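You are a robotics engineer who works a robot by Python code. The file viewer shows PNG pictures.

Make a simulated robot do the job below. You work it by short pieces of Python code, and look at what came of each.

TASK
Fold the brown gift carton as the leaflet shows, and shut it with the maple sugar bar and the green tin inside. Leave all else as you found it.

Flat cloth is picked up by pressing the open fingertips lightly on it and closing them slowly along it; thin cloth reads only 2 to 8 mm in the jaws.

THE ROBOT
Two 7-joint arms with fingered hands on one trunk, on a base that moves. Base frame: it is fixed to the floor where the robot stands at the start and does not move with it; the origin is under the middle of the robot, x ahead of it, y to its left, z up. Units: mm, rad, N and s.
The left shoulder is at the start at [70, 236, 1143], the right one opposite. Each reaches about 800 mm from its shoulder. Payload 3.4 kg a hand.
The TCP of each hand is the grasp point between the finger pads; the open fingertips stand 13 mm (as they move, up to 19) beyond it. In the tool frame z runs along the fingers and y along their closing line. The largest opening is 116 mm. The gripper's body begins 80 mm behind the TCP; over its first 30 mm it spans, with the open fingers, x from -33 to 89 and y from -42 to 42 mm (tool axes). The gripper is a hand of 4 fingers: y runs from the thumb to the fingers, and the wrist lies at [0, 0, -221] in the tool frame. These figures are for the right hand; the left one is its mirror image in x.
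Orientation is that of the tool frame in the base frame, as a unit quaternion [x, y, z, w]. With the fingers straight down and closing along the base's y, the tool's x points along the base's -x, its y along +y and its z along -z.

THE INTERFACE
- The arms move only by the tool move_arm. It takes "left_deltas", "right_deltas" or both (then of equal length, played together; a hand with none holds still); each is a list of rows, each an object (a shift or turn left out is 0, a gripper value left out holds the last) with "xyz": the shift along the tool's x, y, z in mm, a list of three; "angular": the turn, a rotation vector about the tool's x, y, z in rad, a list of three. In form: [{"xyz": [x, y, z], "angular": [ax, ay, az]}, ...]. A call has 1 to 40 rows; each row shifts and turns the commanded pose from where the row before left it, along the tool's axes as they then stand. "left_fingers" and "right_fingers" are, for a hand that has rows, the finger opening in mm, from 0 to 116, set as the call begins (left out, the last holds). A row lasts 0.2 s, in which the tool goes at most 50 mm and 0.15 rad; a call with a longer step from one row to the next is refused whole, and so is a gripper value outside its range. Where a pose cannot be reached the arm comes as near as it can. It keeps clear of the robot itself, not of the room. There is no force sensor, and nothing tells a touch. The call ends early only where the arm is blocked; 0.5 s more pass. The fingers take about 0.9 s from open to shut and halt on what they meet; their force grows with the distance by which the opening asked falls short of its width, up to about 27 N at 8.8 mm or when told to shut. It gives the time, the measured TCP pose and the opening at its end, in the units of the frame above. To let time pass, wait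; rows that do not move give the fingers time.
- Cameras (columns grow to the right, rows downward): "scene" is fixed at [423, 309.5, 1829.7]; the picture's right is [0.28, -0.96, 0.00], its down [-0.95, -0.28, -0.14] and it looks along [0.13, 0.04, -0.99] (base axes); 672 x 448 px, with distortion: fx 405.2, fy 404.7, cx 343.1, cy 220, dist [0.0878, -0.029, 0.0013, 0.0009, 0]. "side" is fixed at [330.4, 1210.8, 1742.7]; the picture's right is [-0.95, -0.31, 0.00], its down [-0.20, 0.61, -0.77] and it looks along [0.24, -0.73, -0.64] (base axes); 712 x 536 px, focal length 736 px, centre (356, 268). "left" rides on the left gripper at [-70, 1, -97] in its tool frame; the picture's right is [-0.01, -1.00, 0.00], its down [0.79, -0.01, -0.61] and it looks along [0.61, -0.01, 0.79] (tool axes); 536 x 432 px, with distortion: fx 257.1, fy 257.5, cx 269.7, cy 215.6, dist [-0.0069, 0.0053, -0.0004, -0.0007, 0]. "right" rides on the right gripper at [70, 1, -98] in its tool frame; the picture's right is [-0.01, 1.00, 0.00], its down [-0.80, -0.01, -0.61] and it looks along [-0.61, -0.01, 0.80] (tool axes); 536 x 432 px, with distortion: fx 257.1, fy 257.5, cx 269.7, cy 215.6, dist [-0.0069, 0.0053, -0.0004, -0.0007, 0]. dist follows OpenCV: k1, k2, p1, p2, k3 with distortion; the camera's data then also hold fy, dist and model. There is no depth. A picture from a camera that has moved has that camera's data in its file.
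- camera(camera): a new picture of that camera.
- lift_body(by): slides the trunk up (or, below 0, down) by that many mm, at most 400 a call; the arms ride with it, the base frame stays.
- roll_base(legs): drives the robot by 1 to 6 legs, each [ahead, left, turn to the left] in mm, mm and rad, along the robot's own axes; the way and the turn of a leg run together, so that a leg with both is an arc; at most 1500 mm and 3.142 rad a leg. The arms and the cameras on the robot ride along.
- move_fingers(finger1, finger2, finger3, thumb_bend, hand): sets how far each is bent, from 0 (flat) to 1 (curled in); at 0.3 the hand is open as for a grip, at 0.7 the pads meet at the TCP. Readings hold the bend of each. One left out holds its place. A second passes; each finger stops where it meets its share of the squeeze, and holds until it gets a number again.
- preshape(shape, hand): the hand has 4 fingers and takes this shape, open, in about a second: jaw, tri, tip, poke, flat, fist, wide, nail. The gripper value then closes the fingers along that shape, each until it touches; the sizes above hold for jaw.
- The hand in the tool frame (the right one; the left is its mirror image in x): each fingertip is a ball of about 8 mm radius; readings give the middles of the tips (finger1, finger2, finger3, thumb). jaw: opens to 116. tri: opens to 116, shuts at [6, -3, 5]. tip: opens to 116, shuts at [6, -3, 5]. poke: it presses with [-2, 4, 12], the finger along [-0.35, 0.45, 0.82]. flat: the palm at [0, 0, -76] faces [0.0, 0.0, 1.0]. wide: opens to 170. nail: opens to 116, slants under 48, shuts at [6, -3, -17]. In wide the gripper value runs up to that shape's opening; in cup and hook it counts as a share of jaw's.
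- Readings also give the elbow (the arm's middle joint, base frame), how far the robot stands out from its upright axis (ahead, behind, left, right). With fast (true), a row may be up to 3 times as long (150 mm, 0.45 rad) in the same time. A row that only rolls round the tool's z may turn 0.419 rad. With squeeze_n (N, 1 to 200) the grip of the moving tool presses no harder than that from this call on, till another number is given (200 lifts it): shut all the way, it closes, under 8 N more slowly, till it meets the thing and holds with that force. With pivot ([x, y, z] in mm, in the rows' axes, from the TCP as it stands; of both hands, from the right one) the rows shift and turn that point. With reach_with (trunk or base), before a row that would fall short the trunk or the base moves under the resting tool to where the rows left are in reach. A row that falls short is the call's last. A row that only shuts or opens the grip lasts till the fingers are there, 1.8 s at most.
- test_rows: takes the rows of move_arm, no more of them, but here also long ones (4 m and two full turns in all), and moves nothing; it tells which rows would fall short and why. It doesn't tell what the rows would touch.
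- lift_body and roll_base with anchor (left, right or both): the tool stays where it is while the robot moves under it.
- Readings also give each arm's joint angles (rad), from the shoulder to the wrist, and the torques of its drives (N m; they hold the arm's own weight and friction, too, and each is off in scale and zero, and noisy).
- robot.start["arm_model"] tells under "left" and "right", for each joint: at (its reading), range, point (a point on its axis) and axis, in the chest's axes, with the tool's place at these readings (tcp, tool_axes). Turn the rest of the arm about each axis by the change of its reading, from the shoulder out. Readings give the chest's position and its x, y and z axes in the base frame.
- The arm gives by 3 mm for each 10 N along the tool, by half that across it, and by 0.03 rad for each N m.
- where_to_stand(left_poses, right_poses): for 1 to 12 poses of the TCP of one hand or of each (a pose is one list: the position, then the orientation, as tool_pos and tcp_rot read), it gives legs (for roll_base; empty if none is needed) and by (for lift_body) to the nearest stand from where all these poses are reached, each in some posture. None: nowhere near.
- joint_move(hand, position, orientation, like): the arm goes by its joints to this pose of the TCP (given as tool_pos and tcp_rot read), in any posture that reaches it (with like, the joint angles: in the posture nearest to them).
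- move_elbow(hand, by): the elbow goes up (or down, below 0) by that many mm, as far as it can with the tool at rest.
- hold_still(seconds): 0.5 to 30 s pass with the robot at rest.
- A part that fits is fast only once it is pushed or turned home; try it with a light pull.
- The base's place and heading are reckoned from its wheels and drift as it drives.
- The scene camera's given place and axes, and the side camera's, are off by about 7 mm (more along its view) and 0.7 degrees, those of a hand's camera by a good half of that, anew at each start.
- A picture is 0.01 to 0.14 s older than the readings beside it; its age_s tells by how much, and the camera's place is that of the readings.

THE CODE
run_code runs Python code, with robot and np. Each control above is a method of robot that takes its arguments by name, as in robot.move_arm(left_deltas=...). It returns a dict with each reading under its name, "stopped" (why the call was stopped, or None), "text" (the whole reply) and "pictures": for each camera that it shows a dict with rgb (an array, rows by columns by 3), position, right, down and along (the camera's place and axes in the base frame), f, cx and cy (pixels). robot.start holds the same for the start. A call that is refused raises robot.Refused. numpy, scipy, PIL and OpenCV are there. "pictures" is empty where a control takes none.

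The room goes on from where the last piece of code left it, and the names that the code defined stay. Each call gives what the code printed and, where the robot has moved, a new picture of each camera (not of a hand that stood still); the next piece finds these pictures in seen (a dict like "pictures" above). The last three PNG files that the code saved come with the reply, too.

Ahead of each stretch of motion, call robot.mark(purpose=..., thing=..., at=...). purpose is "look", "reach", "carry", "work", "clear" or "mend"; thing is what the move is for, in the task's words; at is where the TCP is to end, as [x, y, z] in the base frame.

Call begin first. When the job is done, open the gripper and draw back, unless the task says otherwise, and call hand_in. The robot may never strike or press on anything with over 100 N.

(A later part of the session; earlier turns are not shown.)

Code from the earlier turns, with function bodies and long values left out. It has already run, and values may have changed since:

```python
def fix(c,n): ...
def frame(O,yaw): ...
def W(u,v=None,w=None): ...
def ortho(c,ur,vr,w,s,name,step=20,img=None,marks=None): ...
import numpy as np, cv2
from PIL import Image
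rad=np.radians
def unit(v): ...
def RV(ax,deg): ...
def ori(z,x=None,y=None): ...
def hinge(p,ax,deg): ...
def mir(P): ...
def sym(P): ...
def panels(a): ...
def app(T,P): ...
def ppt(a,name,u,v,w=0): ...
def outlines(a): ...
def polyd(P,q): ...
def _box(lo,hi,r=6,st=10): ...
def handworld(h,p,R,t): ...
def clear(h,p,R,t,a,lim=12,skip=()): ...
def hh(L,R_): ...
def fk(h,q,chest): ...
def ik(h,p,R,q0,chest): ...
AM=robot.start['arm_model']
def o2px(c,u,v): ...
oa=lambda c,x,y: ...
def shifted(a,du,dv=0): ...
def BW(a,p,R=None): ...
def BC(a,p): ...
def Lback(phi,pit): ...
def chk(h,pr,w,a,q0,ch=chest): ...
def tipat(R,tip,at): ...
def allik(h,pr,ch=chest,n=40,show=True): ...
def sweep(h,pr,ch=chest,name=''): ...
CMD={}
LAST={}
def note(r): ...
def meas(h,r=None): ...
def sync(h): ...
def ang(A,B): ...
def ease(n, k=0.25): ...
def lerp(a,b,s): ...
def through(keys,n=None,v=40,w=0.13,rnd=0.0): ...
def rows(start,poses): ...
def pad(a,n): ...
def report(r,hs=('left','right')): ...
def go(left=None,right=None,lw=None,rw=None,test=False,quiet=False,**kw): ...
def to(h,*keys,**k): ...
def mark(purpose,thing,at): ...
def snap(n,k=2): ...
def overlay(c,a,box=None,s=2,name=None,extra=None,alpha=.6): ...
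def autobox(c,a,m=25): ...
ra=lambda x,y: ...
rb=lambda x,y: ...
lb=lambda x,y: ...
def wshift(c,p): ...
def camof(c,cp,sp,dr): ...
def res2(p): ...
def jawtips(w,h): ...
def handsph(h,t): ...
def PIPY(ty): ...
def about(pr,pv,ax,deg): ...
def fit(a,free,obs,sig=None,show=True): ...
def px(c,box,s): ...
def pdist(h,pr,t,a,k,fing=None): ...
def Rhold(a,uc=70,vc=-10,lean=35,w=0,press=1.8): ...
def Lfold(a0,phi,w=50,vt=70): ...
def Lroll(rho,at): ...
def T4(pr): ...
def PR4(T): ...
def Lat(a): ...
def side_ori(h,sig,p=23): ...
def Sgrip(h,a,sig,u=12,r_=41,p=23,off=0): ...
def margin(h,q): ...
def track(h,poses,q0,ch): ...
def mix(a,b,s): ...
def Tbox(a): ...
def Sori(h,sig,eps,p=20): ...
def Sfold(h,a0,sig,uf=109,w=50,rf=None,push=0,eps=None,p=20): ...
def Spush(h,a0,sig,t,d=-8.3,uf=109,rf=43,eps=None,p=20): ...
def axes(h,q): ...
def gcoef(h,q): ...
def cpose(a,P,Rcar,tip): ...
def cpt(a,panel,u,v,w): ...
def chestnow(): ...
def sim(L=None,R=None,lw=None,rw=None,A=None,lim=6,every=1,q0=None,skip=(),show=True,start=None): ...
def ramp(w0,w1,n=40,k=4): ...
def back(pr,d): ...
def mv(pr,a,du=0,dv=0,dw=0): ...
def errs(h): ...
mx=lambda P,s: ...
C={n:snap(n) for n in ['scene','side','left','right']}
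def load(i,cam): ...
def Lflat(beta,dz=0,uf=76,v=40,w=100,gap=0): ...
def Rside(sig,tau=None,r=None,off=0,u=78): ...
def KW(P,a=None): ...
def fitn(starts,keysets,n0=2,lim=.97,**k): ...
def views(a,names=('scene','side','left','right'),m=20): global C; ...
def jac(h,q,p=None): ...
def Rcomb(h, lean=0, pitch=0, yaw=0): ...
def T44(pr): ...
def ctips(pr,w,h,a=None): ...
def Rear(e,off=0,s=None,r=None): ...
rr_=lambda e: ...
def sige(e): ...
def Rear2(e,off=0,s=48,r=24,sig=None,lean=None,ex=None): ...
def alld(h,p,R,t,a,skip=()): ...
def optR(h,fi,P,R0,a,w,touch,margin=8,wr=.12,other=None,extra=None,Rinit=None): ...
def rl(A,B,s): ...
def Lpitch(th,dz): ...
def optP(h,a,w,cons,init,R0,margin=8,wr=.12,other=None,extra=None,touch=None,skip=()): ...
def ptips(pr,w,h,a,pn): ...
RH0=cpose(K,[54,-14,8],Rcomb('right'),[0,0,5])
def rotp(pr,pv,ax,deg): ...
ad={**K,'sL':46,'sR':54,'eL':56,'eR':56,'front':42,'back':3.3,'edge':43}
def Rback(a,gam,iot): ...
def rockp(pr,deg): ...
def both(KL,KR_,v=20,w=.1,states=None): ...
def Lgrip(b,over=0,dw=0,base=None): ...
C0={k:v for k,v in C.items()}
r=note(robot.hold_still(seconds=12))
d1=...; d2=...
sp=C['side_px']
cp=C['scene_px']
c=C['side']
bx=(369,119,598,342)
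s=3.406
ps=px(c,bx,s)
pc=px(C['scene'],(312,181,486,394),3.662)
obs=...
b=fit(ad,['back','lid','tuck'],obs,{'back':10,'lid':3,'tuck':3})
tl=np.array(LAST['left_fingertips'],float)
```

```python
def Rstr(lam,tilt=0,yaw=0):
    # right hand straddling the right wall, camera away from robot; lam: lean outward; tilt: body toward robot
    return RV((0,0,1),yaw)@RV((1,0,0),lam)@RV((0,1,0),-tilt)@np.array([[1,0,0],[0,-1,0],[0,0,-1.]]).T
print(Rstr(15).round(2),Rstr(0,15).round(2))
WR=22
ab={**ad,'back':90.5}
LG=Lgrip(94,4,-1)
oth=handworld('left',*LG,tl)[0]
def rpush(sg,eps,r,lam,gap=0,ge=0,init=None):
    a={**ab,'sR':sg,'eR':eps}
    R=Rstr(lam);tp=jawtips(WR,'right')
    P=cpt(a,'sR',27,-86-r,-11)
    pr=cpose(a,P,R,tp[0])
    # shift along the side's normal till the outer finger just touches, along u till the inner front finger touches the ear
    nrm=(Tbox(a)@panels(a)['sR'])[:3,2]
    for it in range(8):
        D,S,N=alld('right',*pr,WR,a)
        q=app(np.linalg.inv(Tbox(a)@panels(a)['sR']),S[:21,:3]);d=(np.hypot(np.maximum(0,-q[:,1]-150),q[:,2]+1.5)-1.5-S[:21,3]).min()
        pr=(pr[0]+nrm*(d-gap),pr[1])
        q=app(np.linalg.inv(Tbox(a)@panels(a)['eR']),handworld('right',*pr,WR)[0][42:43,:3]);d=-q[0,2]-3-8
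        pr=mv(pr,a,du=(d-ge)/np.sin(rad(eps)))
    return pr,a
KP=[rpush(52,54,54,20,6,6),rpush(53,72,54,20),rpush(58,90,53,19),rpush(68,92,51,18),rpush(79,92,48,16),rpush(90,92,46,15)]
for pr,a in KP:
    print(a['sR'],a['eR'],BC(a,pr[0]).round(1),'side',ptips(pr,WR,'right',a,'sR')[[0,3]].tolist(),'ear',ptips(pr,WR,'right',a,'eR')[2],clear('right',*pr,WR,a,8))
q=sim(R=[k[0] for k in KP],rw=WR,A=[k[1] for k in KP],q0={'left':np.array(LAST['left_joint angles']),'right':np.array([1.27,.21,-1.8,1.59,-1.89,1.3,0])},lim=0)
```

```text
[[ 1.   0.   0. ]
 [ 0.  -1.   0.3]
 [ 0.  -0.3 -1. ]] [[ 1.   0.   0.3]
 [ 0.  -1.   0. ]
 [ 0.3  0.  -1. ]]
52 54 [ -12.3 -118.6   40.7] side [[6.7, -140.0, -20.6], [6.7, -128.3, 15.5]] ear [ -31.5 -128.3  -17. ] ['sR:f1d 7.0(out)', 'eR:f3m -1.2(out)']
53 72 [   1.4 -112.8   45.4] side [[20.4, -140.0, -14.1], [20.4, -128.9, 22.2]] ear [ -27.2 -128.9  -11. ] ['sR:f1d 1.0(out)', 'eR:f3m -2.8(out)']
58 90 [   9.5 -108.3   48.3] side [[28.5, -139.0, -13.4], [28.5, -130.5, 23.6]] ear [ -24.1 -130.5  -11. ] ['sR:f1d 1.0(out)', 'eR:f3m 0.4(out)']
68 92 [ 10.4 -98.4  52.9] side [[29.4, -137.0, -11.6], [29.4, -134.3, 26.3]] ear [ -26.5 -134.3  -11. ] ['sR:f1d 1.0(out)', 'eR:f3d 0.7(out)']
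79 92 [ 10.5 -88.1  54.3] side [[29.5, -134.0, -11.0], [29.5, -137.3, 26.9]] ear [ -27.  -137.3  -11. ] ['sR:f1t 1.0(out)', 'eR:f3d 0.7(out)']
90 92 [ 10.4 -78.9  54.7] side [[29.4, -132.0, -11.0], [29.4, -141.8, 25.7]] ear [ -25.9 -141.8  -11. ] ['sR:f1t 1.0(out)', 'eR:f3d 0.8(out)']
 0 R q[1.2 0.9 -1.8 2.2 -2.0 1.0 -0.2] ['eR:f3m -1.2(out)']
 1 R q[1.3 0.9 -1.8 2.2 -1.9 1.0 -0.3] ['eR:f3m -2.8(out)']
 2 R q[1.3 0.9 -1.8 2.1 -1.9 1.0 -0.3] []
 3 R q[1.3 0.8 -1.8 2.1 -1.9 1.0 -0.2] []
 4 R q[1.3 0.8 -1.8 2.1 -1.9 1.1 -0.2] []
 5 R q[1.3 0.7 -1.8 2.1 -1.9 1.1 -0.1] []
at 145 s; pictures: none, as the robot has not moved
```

```python
P0,a0=rpush(52,54,54,20,7,12)
rdir=(Tbox(a0)@panels(a0)['sR'])[:3,:3]@np.array([0,-1,0])
Pa=(P0[0]+rdir*34,P0[1])
print(BC(ab,Pa[0]))
k1=mv(RH0,ad,0,0,0)
k2=lerp(RH0,Pa,0.22);k2=(KW([48,-25,66],ad),k2[1])
k3=lerp(RH0,Pa,0.62);k3=(KW([14,-85,104],ad),k3[1])
k4=lerp(RH0,Pa,0.92);k4=(KW([-14,-134,92],ad),k4[1])
Lp=to('left',LG,n=5)
Rp=[CMD['right']]*4+to('right',k1,k2,k3,k4,Pa,v=30,w=0.145,rnd=.6)
A=[{**ad,'back':75.5+15*min(1,(i+1)/5)} for i in range(40)]
print(len(Rp))
sim(Lp,Rp,lw=tl,rw=36,A=A,lim=14,skip=('base',));go(Lp,Rp,test=True);
```

```text
[ -18.9 -140.3   66.8]
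18
 0 L q[0.4 0.5 -0.5 1.2 2.0 -1.3 -0.0] ['back:f3t -6.6(in)', 'lid:f4t -7.1(in)', 'sL:f3p 11.3(in)'] R q[1.3 0.2 -1.8 1.6 -1.9 1.3 1.4] ['TABLE:f3t -3.0']
 1 L q[0.4 0.5 -0.5 1.2 1.9 -1.3 -0.1] ['back:f3t -6.4(in)', 'lid:f4t -6.4(in)', 'sL:f3p 9.1(in)'] R q[1.3 0.2 -1.8 1.6 -1.9 1.3 1.4] ['TABLE:f3t -3.0']
 2 L q[0.4 0.5 -0.5 1.3 1.9 -1.3 -0.1] ['back:f3t -6.3(in)', 'lid:f4t -5.6(in)', 'sL:f3p 6.9(in)'] R q[1.3 0.2 -1.8 1.6 -1.9 1.3 1.4] ['TABLE:f3t -3.0']
 3 L q[0.3 0.6 -0.5 1.3 1.9 -1.3 -0.2] ['back:f3t -6.1(in)', 'lid:f4t -4.8(in)', 'sL:f3p 4.7(in)'] R q[1.3 0.2 -1.8 1.6 -1.9 1.3 1.4] ['TABLE:f3t -3.0']
 4 L q[0.3 0.6 -0.5 1.3 1.9 -1.2 -0.2] ['back:f3t -6.9(in)', 'lid:f4t -6.3(in)', 'sL:f3p 3.6(in)'] R q[1.3 0.2 -1.8 1.6 -1.9 1.3 1.4] ['tuck:wrist 11.1(in)', 'TABLE:f4t 4.6']
 5 L q[0.3 0.6 -0.5 1.3 1.9 -1.2 -0.2] ['back:f3t -6.9(in)', 'lid:f4t -6.3(in)', 'sL:f3p 3.6(in)'] R q[1.3 0.2 -1.8 1.6 -1.9 1.3 1.4] []
 6 L q[0.3 0.6 -0.5 1.3 1.9 -1.2 -0.2] ['back:f3t -6.9(in)', 'lid:f4t -6.3(in)', 'sL:f3p 3.6(in)'] R q[1.3 0.3 -1.8 1.7 -1.9 1.3 1.3] []
 7 L q[0.3 0.6 -0.5 1.3 1.9 -1.2 -0.2] ['back:f3t -6.9(in)', 'lid:f4t -6.3(in)', 'sL:f3p 3.6(in)'] R q[1.4 0.4 -1.8 1.8 -1.9 1.3 1.2] []
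 8 L q[0.3 0.6 -0.5 1.3 1.9 -1.2 -0.2] ['back:f3t -6.9(in)', 'lid:f4t -6.3(in)', 'sL:f3p 3.6(in)'] R q[1.4 0.4 -1.8 1.9 -1.9 1.3 1.1] []
 9 L q[0.3 0.6 -0.5 1.3 1.9 -1.2 -0.2] ['back:f3t -6.9(in)', 'lid:f4t -6.3(in)', 'sL:f3p 3.6(in)'] R q[1.4 0.5 -1.8 2.0 -1.9 1.2 0.9] []
10 L q[0.3 0.6 -0.5 1.3 1.9 -1.2 -0.2] ['back:f3t -6.9(in)', 'lid:f4t -6.3(in)', 'sL:f3p 3.6(in)'] R q[1.4 0.6 -1.8 2.1 -1.9 1.2 0.8] []
11 L q[0.3 0.6 -0.5 1.3 1.9 -1.2 -0.2] ['back:f3t -6.9(in)', 'lid:f4t -6.3(in)', 'sL:f3p 3.6(in)'] R q[1.5 0.7 -1.8 2.2 -1.9 1.2 0.6] []
12 L q[0.3 0.6 -0.5 1.3 1.9 -1.2 -0.2] ['back:f3t -6.9(in)', 'lid:f4t -6.3(in)', 'sL:f3p 3.6(in)'] R q[1.5 0.8 -1.8 2.2 -1.9 1.1 0.5] []
13 L q[0.3 0.6 -0.5 1.3 1.9 -1.2 -0.2] ['back:f3t -6.9(in)', 'lid:f4t -6.3(in)', 'sL:f3p 3.6(in)'] R q[1.5 0.9 -1.8 2.3 -1.9 1.1 0.3] []
14 L q[0.3 0.6 -0.5 1.3 1.9 -1.2 -0.2] ['back:f3t -6.9(in)', 'lid:f4t -6.3(in)', 'sL:f3p 3.6(in)'] R q[1.5 0.9 -1.9 2.3 -1.9 1.0 0.1] []
15 L q[0.3 0.6 -0.5 1.3 1.9 -1.2 -0.2] ['back:f3t -6.9(in)', 'lid:f4t -6.3(in)', 'sL:f3p 3.6(in)'] R q[1.5 1.0 -1.9 2.3 -1.9 1.0 -0.1] []
16 L q[0.3 0.6 -0.5 1.3 1.9 -1.2 -0.2] ['back:f3t -6.9(in)', 'lid:f4t -6.3(in)', 'sL:f3p 3.6(in)'] R q[1.4 1.0 -1.9 2.3 -1.9 1.0 -0.2] ['eR:f3t 11.5(out)']
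17 L q[0.3 0.6 -0.5 1.3 1.9 -1.2 -0.2] ['back:f3t -6.9(in)', 'lid:f4t -6.3(in)', 'sL:f3p 3.6(in)'] R q[1.4 1.0 -1.9 2.3 -1.9 0.9 -0.3] ['eR:f4t 8.5(in)']
18 rows: every row is in reach
left fingertips at the last pose, as now bent (base frame): [[520.0, 239.0, 941.0], [522.0, 252.0, 905.0], [509.0, 253.0, 904.0], [507.0, 241.0, 940.0]]
right fingertips at the last pose, as now bent (base frame): [[380.0, 20.0, 919.0], [342.0, 20.0, 919.0], [342.0, 64.0, 935.0], [380.0, 64.0, 935.0]]
at 145 s; pictures: scene, side
```

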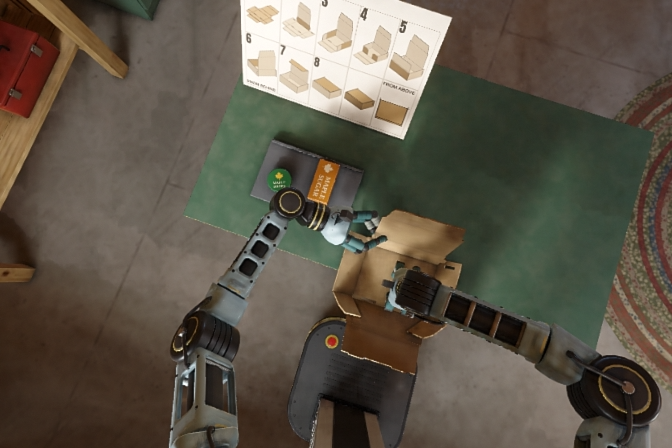

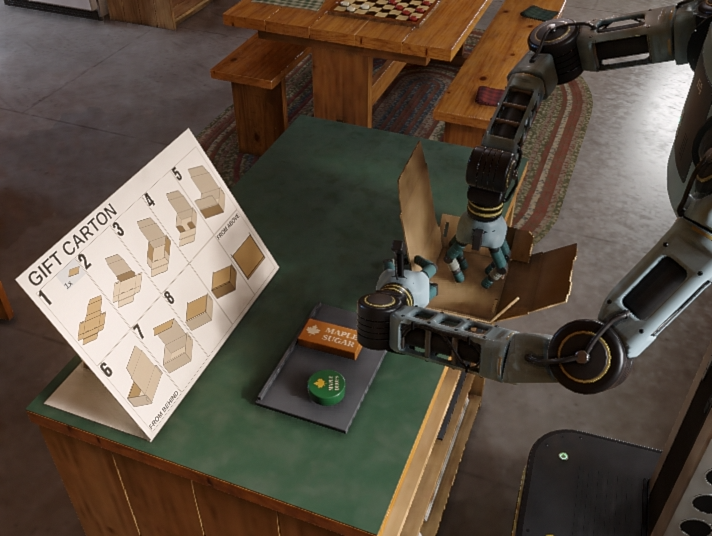

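```python
mark('work','back wall of the carton',LG[0])
go(left=to('left',LG,n=5))
ad['back']=90
views(ad)
```

```text
t 146.1 stopped None
left [508.3 247.9 922.2] err (array([-0.27, -0.47, -0.22]), array([0.07, 0.67, 0.11])) w 3.4 q [0.304, 0.571, -0.476, 1.363, 1.932, -1.234, -0.175] tq [9.84, 4.49, 4.98, 5.2, 0.47, 0.27, -0.18] 
   tips [[-18.7, 14.8, 3.2], [19.2, 12.0, 2.3], [19.1, -1.1, 0.5], [-19.1, 2.7, 1.2]] bend [0.66, 0.68, 0.74, 0.72] elbow [207.4, 522.0, 1056.4]
right [434.1 169.  876.3] err (array([-0.76,  1.84,  5.3 ]), array([-0.  , -0.49,  0.15])) w 34.2 q [1.274, 0.208, -1.796, 1.588, -1.888, 1.299, 1.457] tq [7.57, -1.86, 2.53, 1.73, 0.42, -0.12, 0.0] 
   tips [[18.3, 22.5, 4.7], [-18.7, 23.3, 3.8], [-19.4, -23.8, 4.4], [18.8, -24.0, 3.9]] bend [0.6, 0.6, 0.59, 0.58] elbow [367.9, -115.4, 1188.8]
scene (312, 210, 481, 394) 4.239
side (385, 122, 598, 342) 3.545
at 146 s; pictures: scene, left, side, a.png, b.png
```

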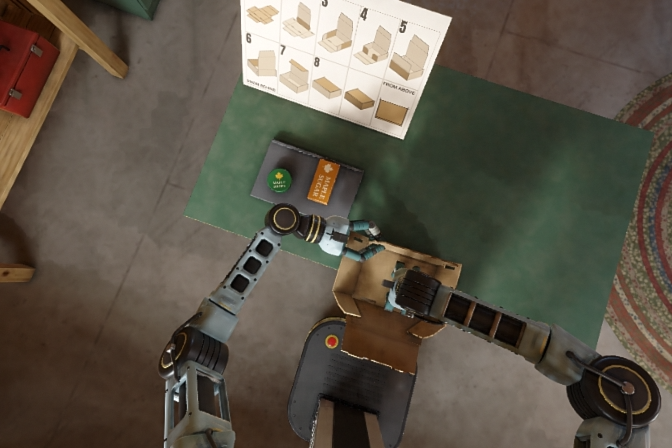

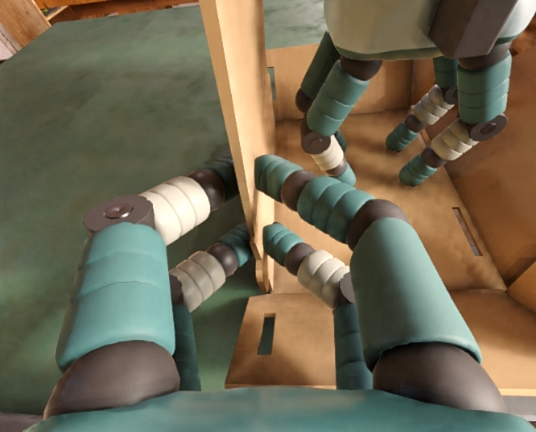

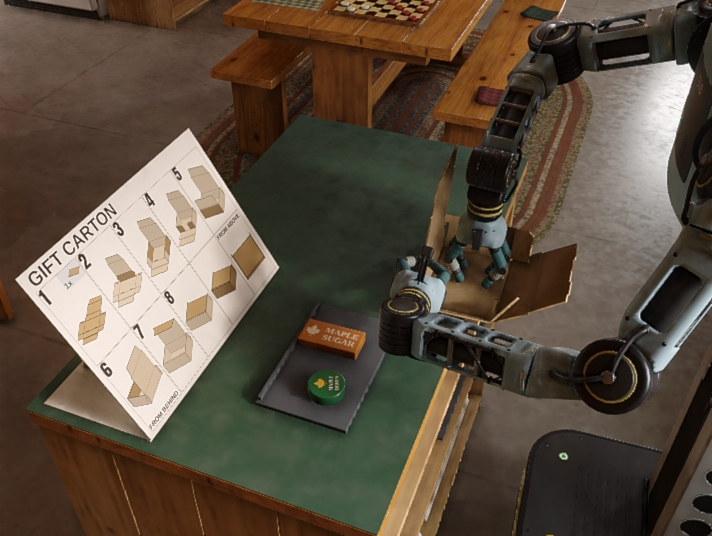

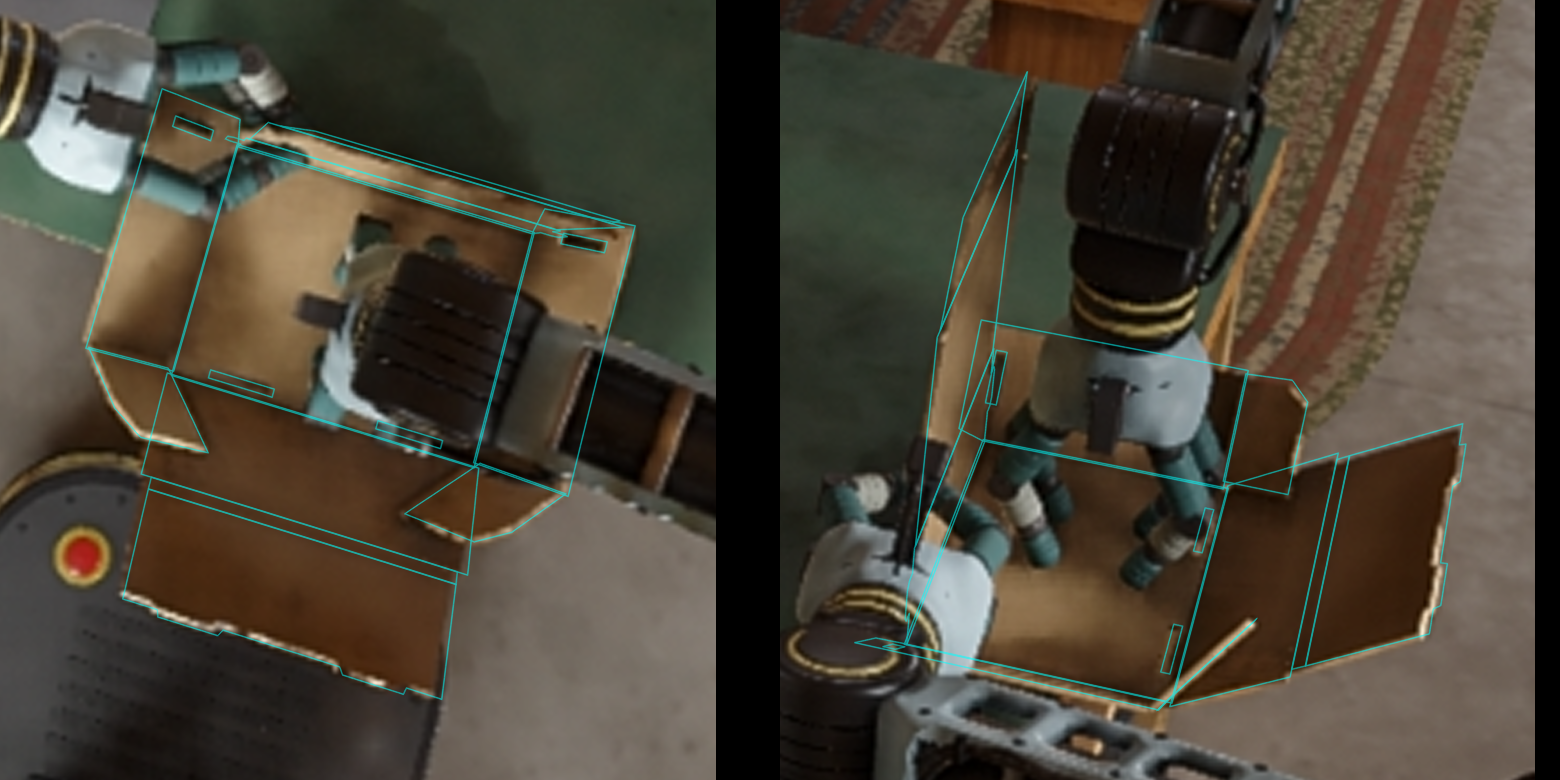

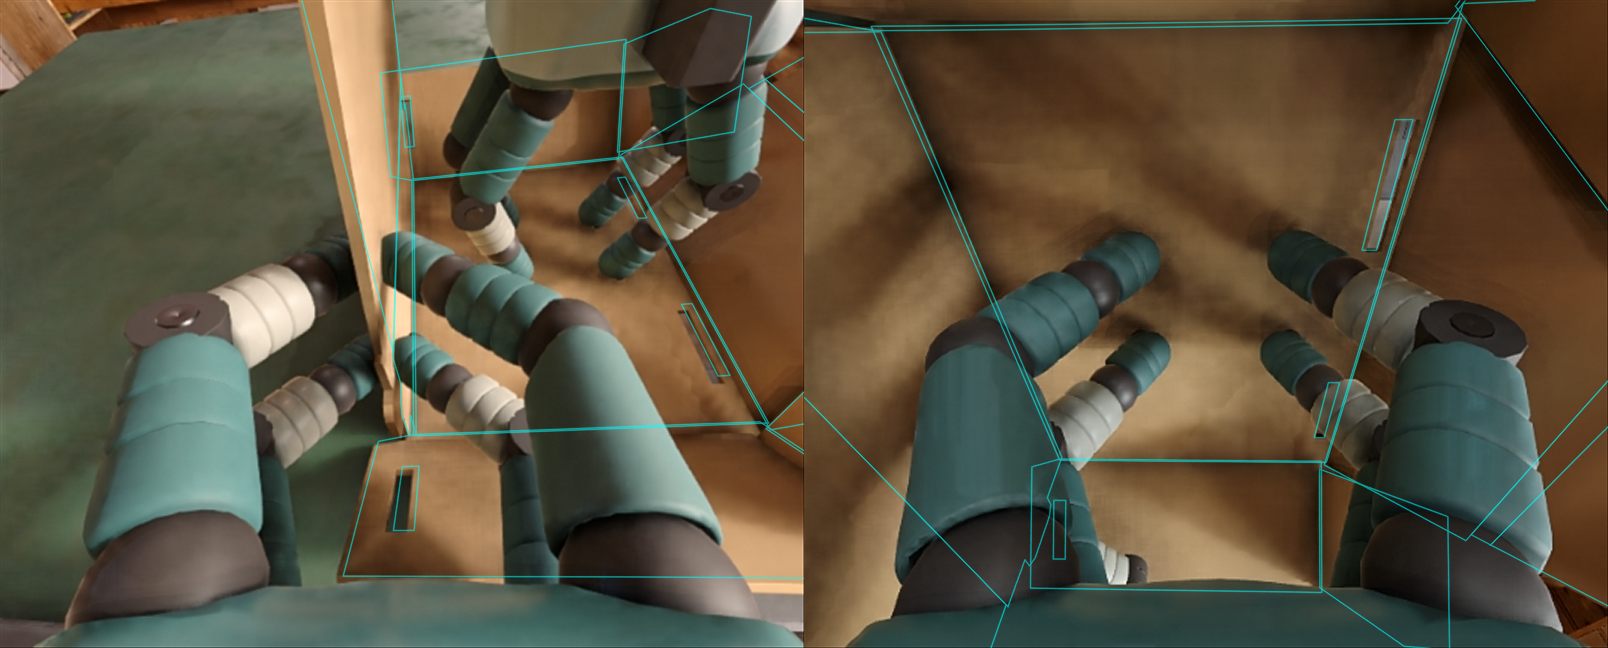

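```python
i1=overlay(C['side'],None,(410,130,500,290),5);i2=overlay(C['left'],None,(215,30,325,130),8);i3=overlay(C['left'],None,(215,235,325,395),5)
Image.fromarray(np.hstack([i1,i2,i3])).save('a.png')
i1=overlay(C['side'],ad,(410,130,500,290),5);i2=overlay(C['left'],ad,(215,30,325,130),8);i3=overlay(C['left'],ad,(215,235,325,395),5)
Image.fromarray(np.hstack([i1,i2,i3])).save('b.png')
print(ptips(meas('left'),np.array(LAST['left_fingertips']),'left',ad,'back'))
```

```text
[[209.7  59.   -9.4]
 [173.9  71.6 -11.1]
 [172.9  73.2   1.9]
 [209.2  60.7   2.7]]
at 146 s; pictures: a.png, b.png
```

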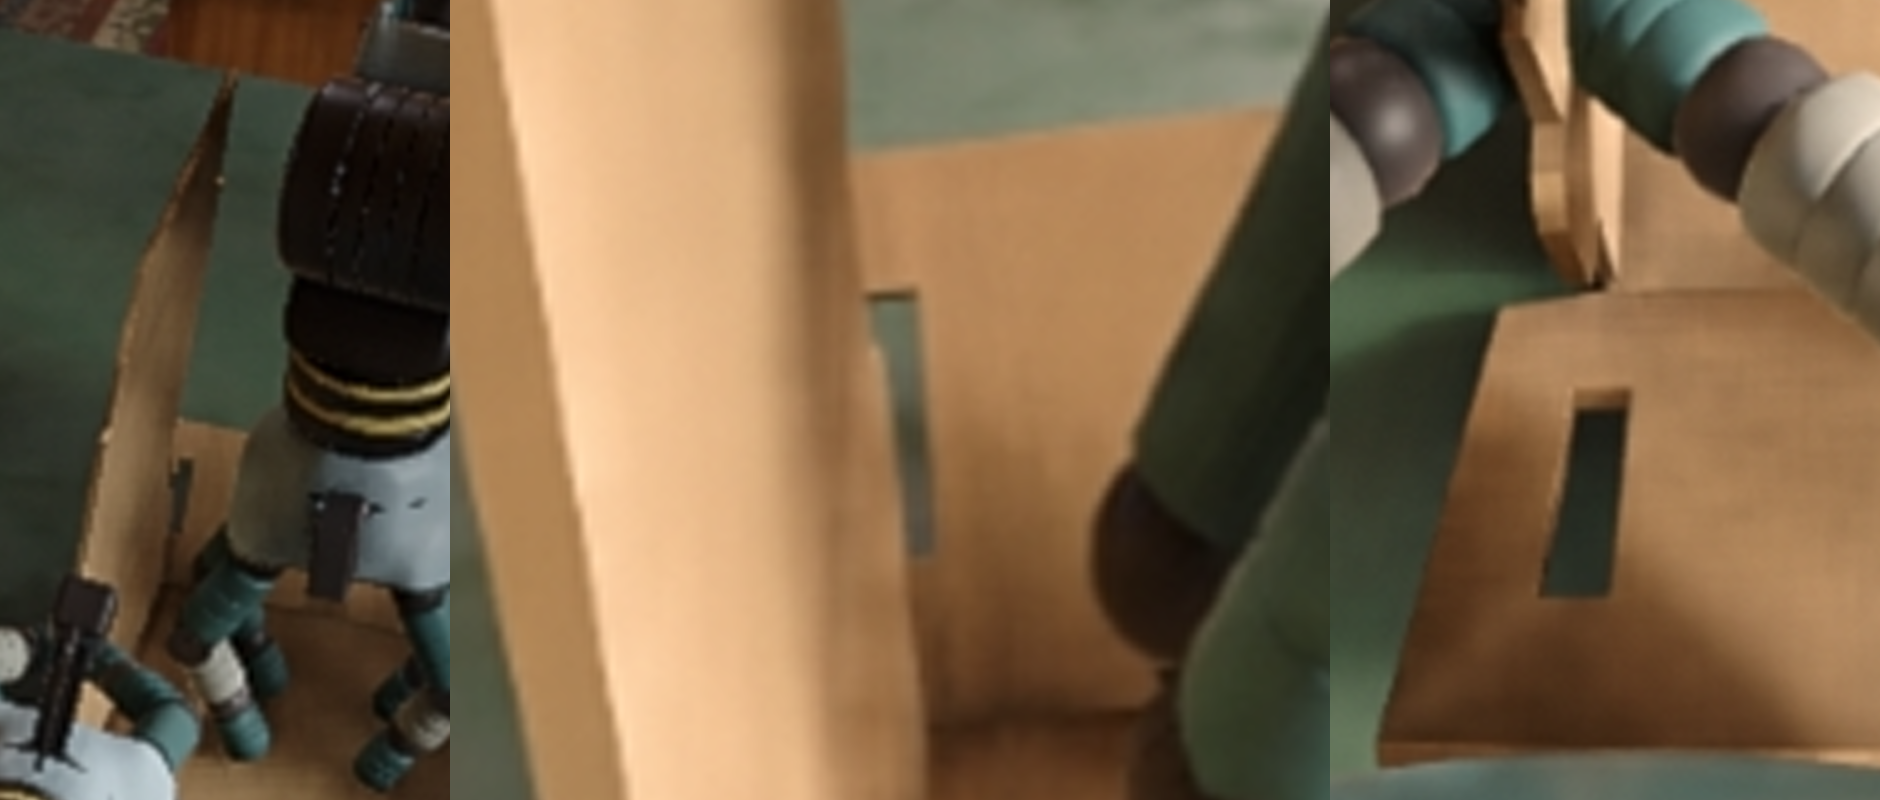

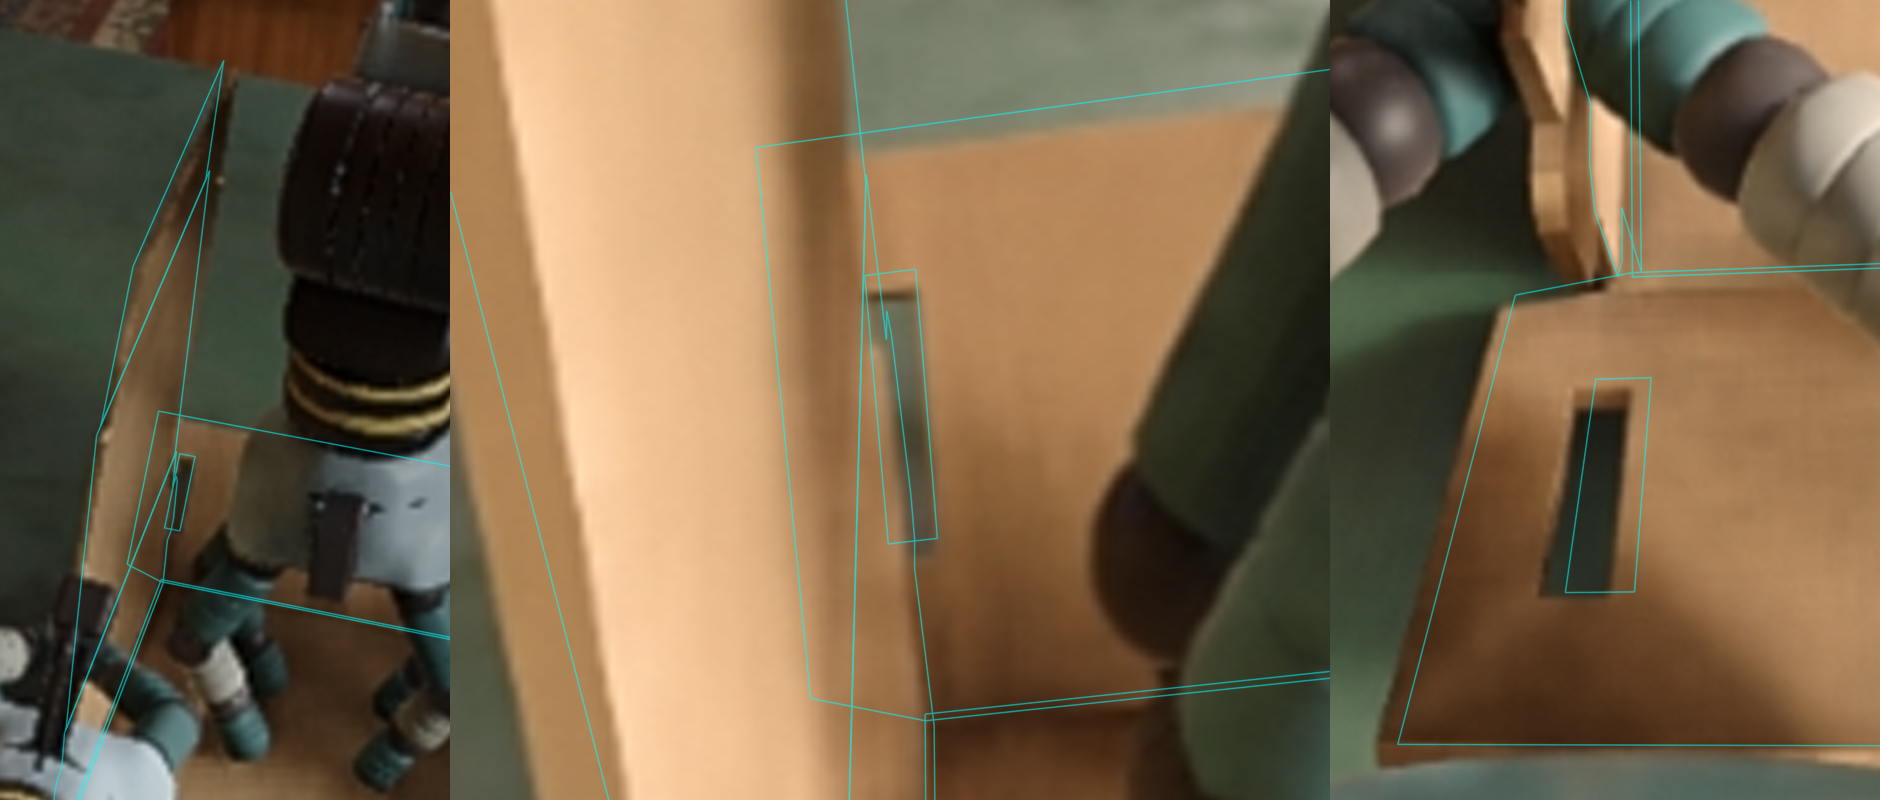

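```python
p3=px(C['left'],(215,235,325,395),5);p2=px(C['left'],(215,30,325,130),8);p1=px(C['side'],(410,130,500,290),5)
o=1330
obs=[p3(('sL',133.7,106.5,0),1578-o,391),p3(('sL',127.7,106.5,0),1632-o,390),p3(('sL',127.7,135.5,0),1612-o,596),p3(('sL',133.7,135.5,0),1540-o,596),p3(('sL',145,150,0),1380-o,742),p3(('sL',145,90,0),1498-o,310),
 p3(('back',174,94,0),1562-o,172),p3(('back',156,94,0),1568-o,232),p3(('back',174,94,-3),1532-o,170),p3(('back',156,94,-3),1540-o,232),p3(('back',178,85,0),1566-o,118),
 p2(('sR',127.7,-135.5,0),918-450,289),p2(('sR',127.7,-106.5,0),936-450,556),p2(('base',131,-85,0),928-450,722),p2(('back',174,-94,0),880-450,345)]
b=fit(ad,['back','sL','sR','yaw'],obs,{'yaw':1})
sc=C['scene'];pc=px(sc,(312,210,481,394),4.239)
obs=[p1('tuckR',235,72),p1('lidR',220,181),p1('lidL',106,436),p1('tuckL',143,262)]
b2=fit(ad,['back','lid','tuck'],obs,{'lid':3,'tuck':3})
```

```text
{'back': '89.1+-0.4', 'sL': '31.3+-1.8', 'sR': '47.0+-2.6', 'yaw': '-1.2+-0.1'} cam shifts [ 1.8 -2.9 -3.3]
[(('sL', 133.7, 106.5, 0), [-0.8, -5.3]), (('sL', 127.7, 106.5, 0), [-1.0, -5.2]), (('sL', 127.7, 135.5, 0), [-1.2, -0.1]), (('sL', 133.7, 135.5, 0), [0.3, -0.2]), (('sL', 145, 150, 0), [1.2, 1.6]), (('sL', 145, 90, 0), [0.1, -8.1]), (('back', 174, 94, 0), [-0.1, 1.4]), (('back', 156, 94, 0), [4.3, 2.5]), (('back', 174, 94, -3), [-0.2, 2.1]), (('back', 156, 94, -3), [4.4, 2.6]), (('back', 178, 85, 0), [-1.5, -8.3]), (('sR', 127.7, -135.5, 0), [0.2, 0.1]), (('sR', 127.7, -106.5, 0), [0.1, -1.4]), (('base', 131, -85, 0), [-0.7, -0.3]), (('back', 174, -94, 0), [0.6, 0.0])]
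{'back': '91.4+-2.0', 'lid': '0.7+-2.9', 'tuck': '2.1+-1.5'} cam shifts [-0. -0. -0.]
[('tuckR', [-0.2, -1.7]), ('lidR', [-0.2, -1.5]), ('lidL', [0.2, 0.5]), ('tuckL', [0.3, 1.5])]
at 146 s; pictures: none, as the robot has not moved
```

```python
LG=Lgrip(96.2,4,-1.3)
mark('reach','right side wall of the carton',Pa[0])
Lp=to('left',LG,n=2)
Rp=[CMD['right']]+to('right',k1,k2,k3,k4,Pa,v=30,w=0.145,rnd=.6)
go(Lp,Rp,rw=WR)
ad['back']=91
views(ad)
```

```text
t 149.7 stopped None
left [505.5 249.2 921.4] err (array([-0.72,  0.82, -0.52]), array([-0.07,  0.26,  0.1 ])) w 3.6 q [0.281, 0.572, -0.464, 1.381, 1.929, -1.22, -0.223] tq [8.24, 3.6, 3.08, 4.52, -0.03, -0.06, -0.03] 
   tips [[-18.7, 14.8, 3.2], [19.2, 12.0, 2.3], [19.1, -1.1, 0.5], [-19.1, 2.7, 1.2]] bend [0.66, 0.68, 0.74, 0.72] elbow [201.3, 522.2, 1055.2]
right [361.   38.9 930.9] err (array([-0.08, -1.93,  1.07]), array([ 0.04, -0.03, -0.07])) w 21.6 q [1.41, 1.042, -1.923, 2.307, -1.883, 0.932, -0.262] tq [8.31, 0.12, 5.87, 2.5, -0.06, -0.53, 0.01] 
   tips [[19.5, 18.6, 4.2], [-18.6, 18.7, 4.5], [-18.9, -19.2, 5.0], [18.7, -18.4, 5.0]] bend [0.63, 0.62, 0.63, 0.63] elbow [266.3, -310.4, 1241.8]
scene (312, 210, 481, 394) 4.239
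side (385, 122, 598, 342) 3.545
at 150 s; pictures: scene, right, left, side, a.png, b.png
```

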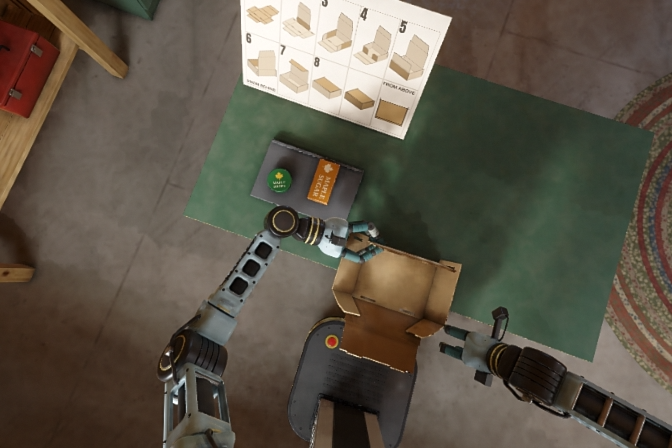

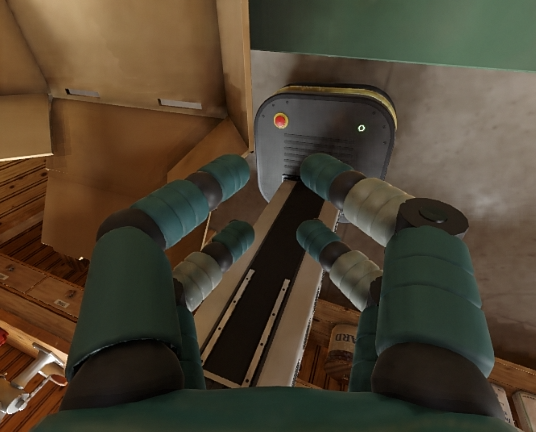

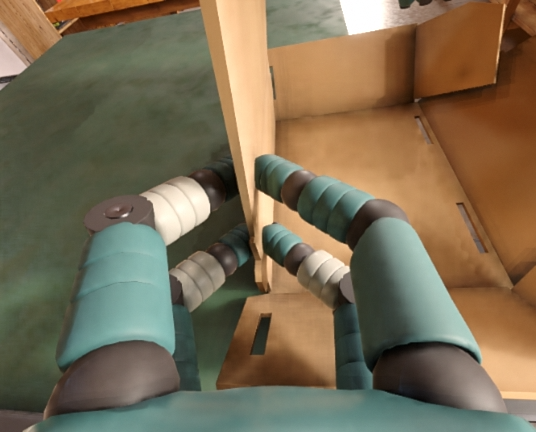

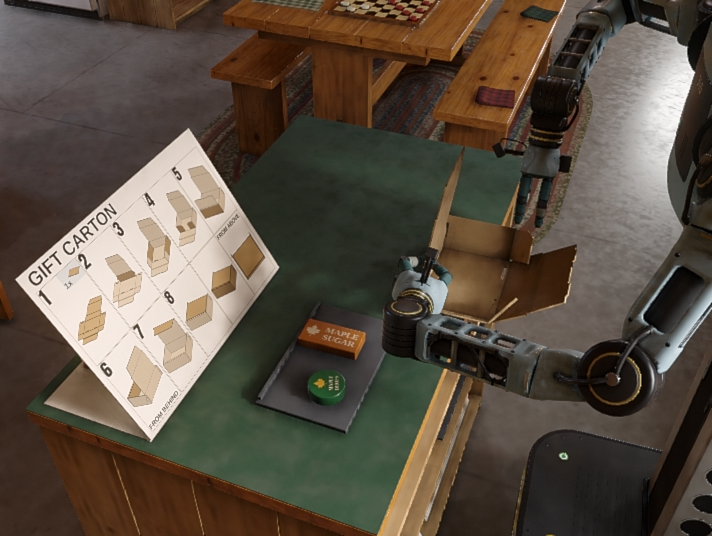

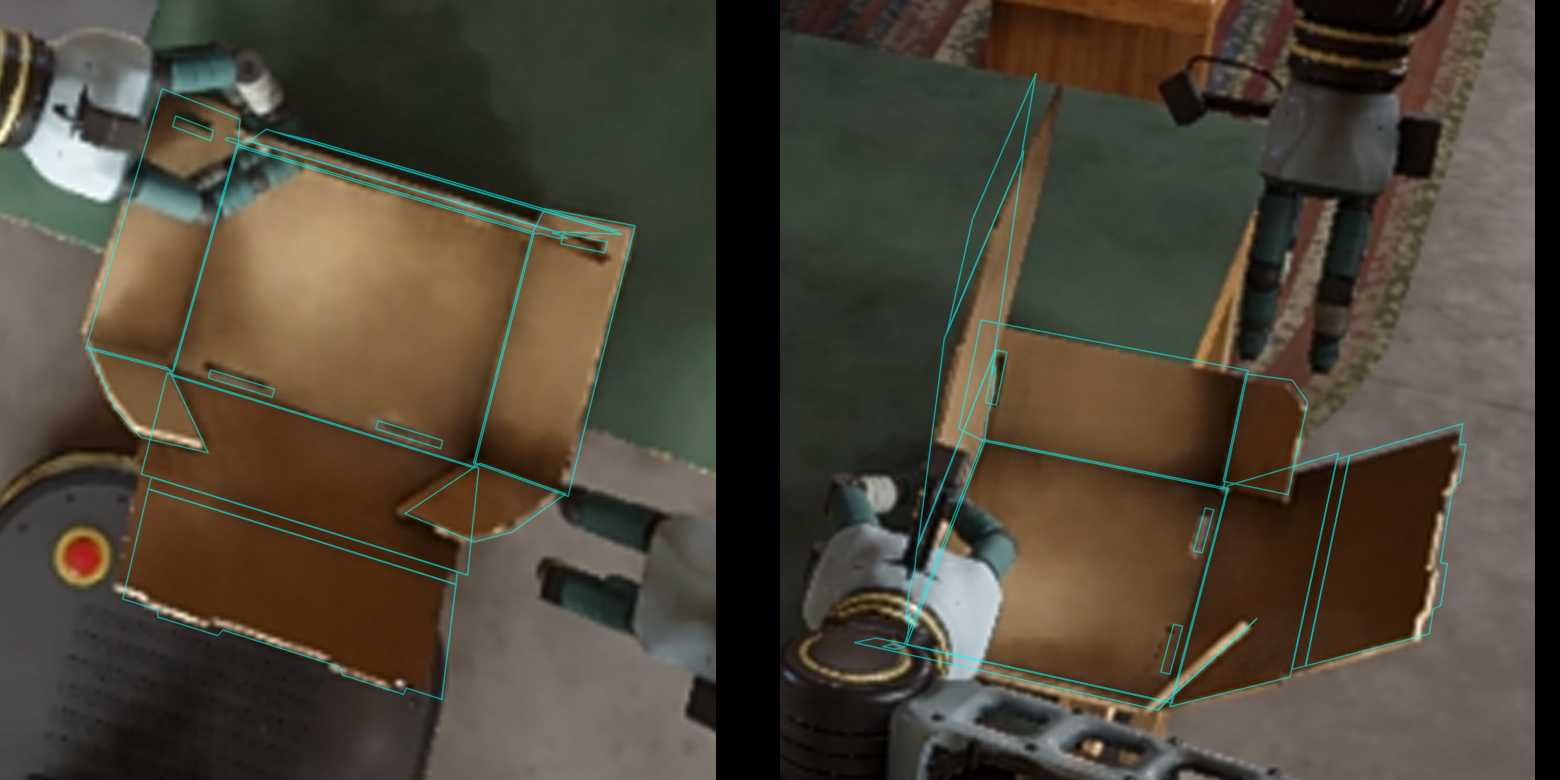

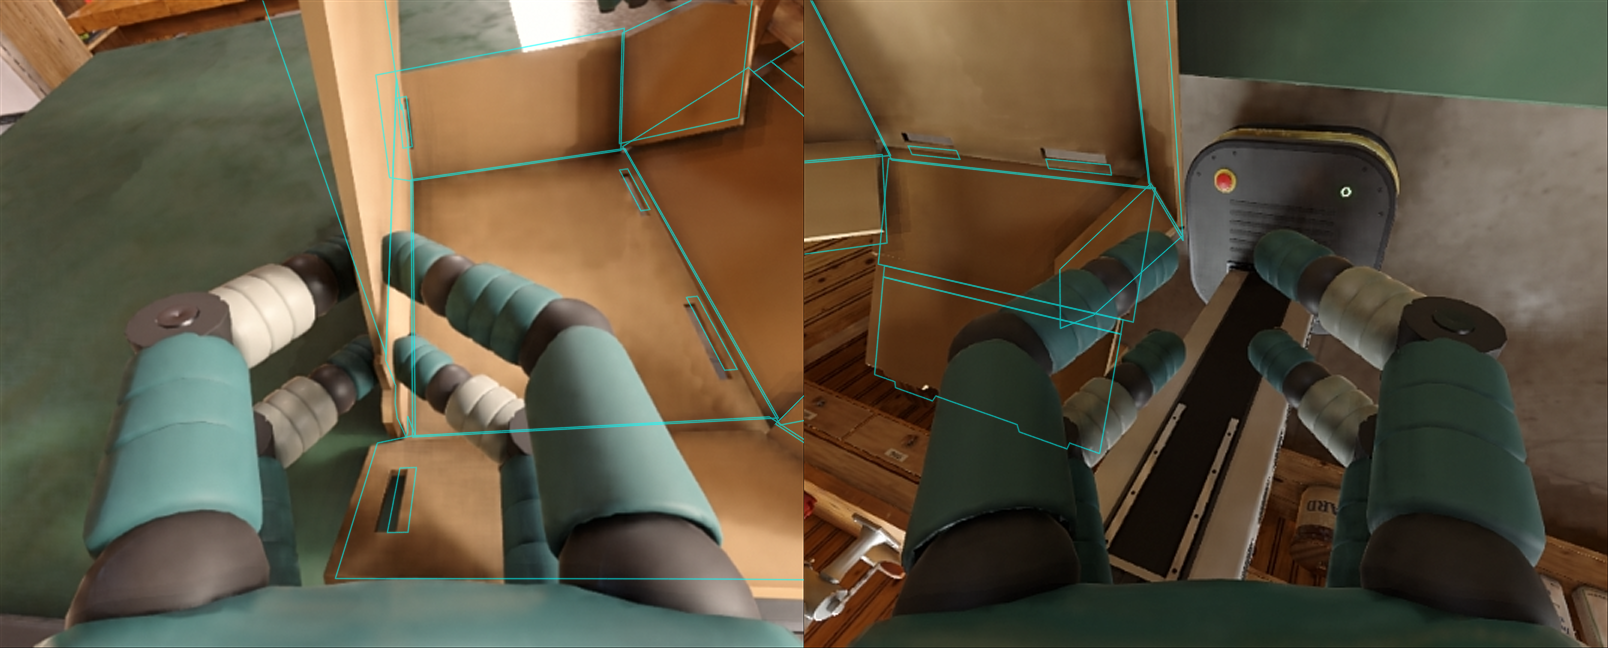

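```python
i1=overlay(C['side'],None,(410,130,500,290),5);i2=overlay(C['left'],None,(215,30,325,130),8);i3=overlay(C['left'],None,(205,235,325,395),5)
Image.fromarray(np.hstack([i1,i2,i3])).save('a.png')
Image.fromarray(np.hstack([overlay(C['left'],None,(380,0,536,310),3),overlay(C['right'],None,(20,40,280,272.5),4)])).save('b.png')
overlay(C['scene'],None,(320,225,480,385),6,name='c.png');
```

```text
at 150 s; pictures: a.png, b.png, c.png
```

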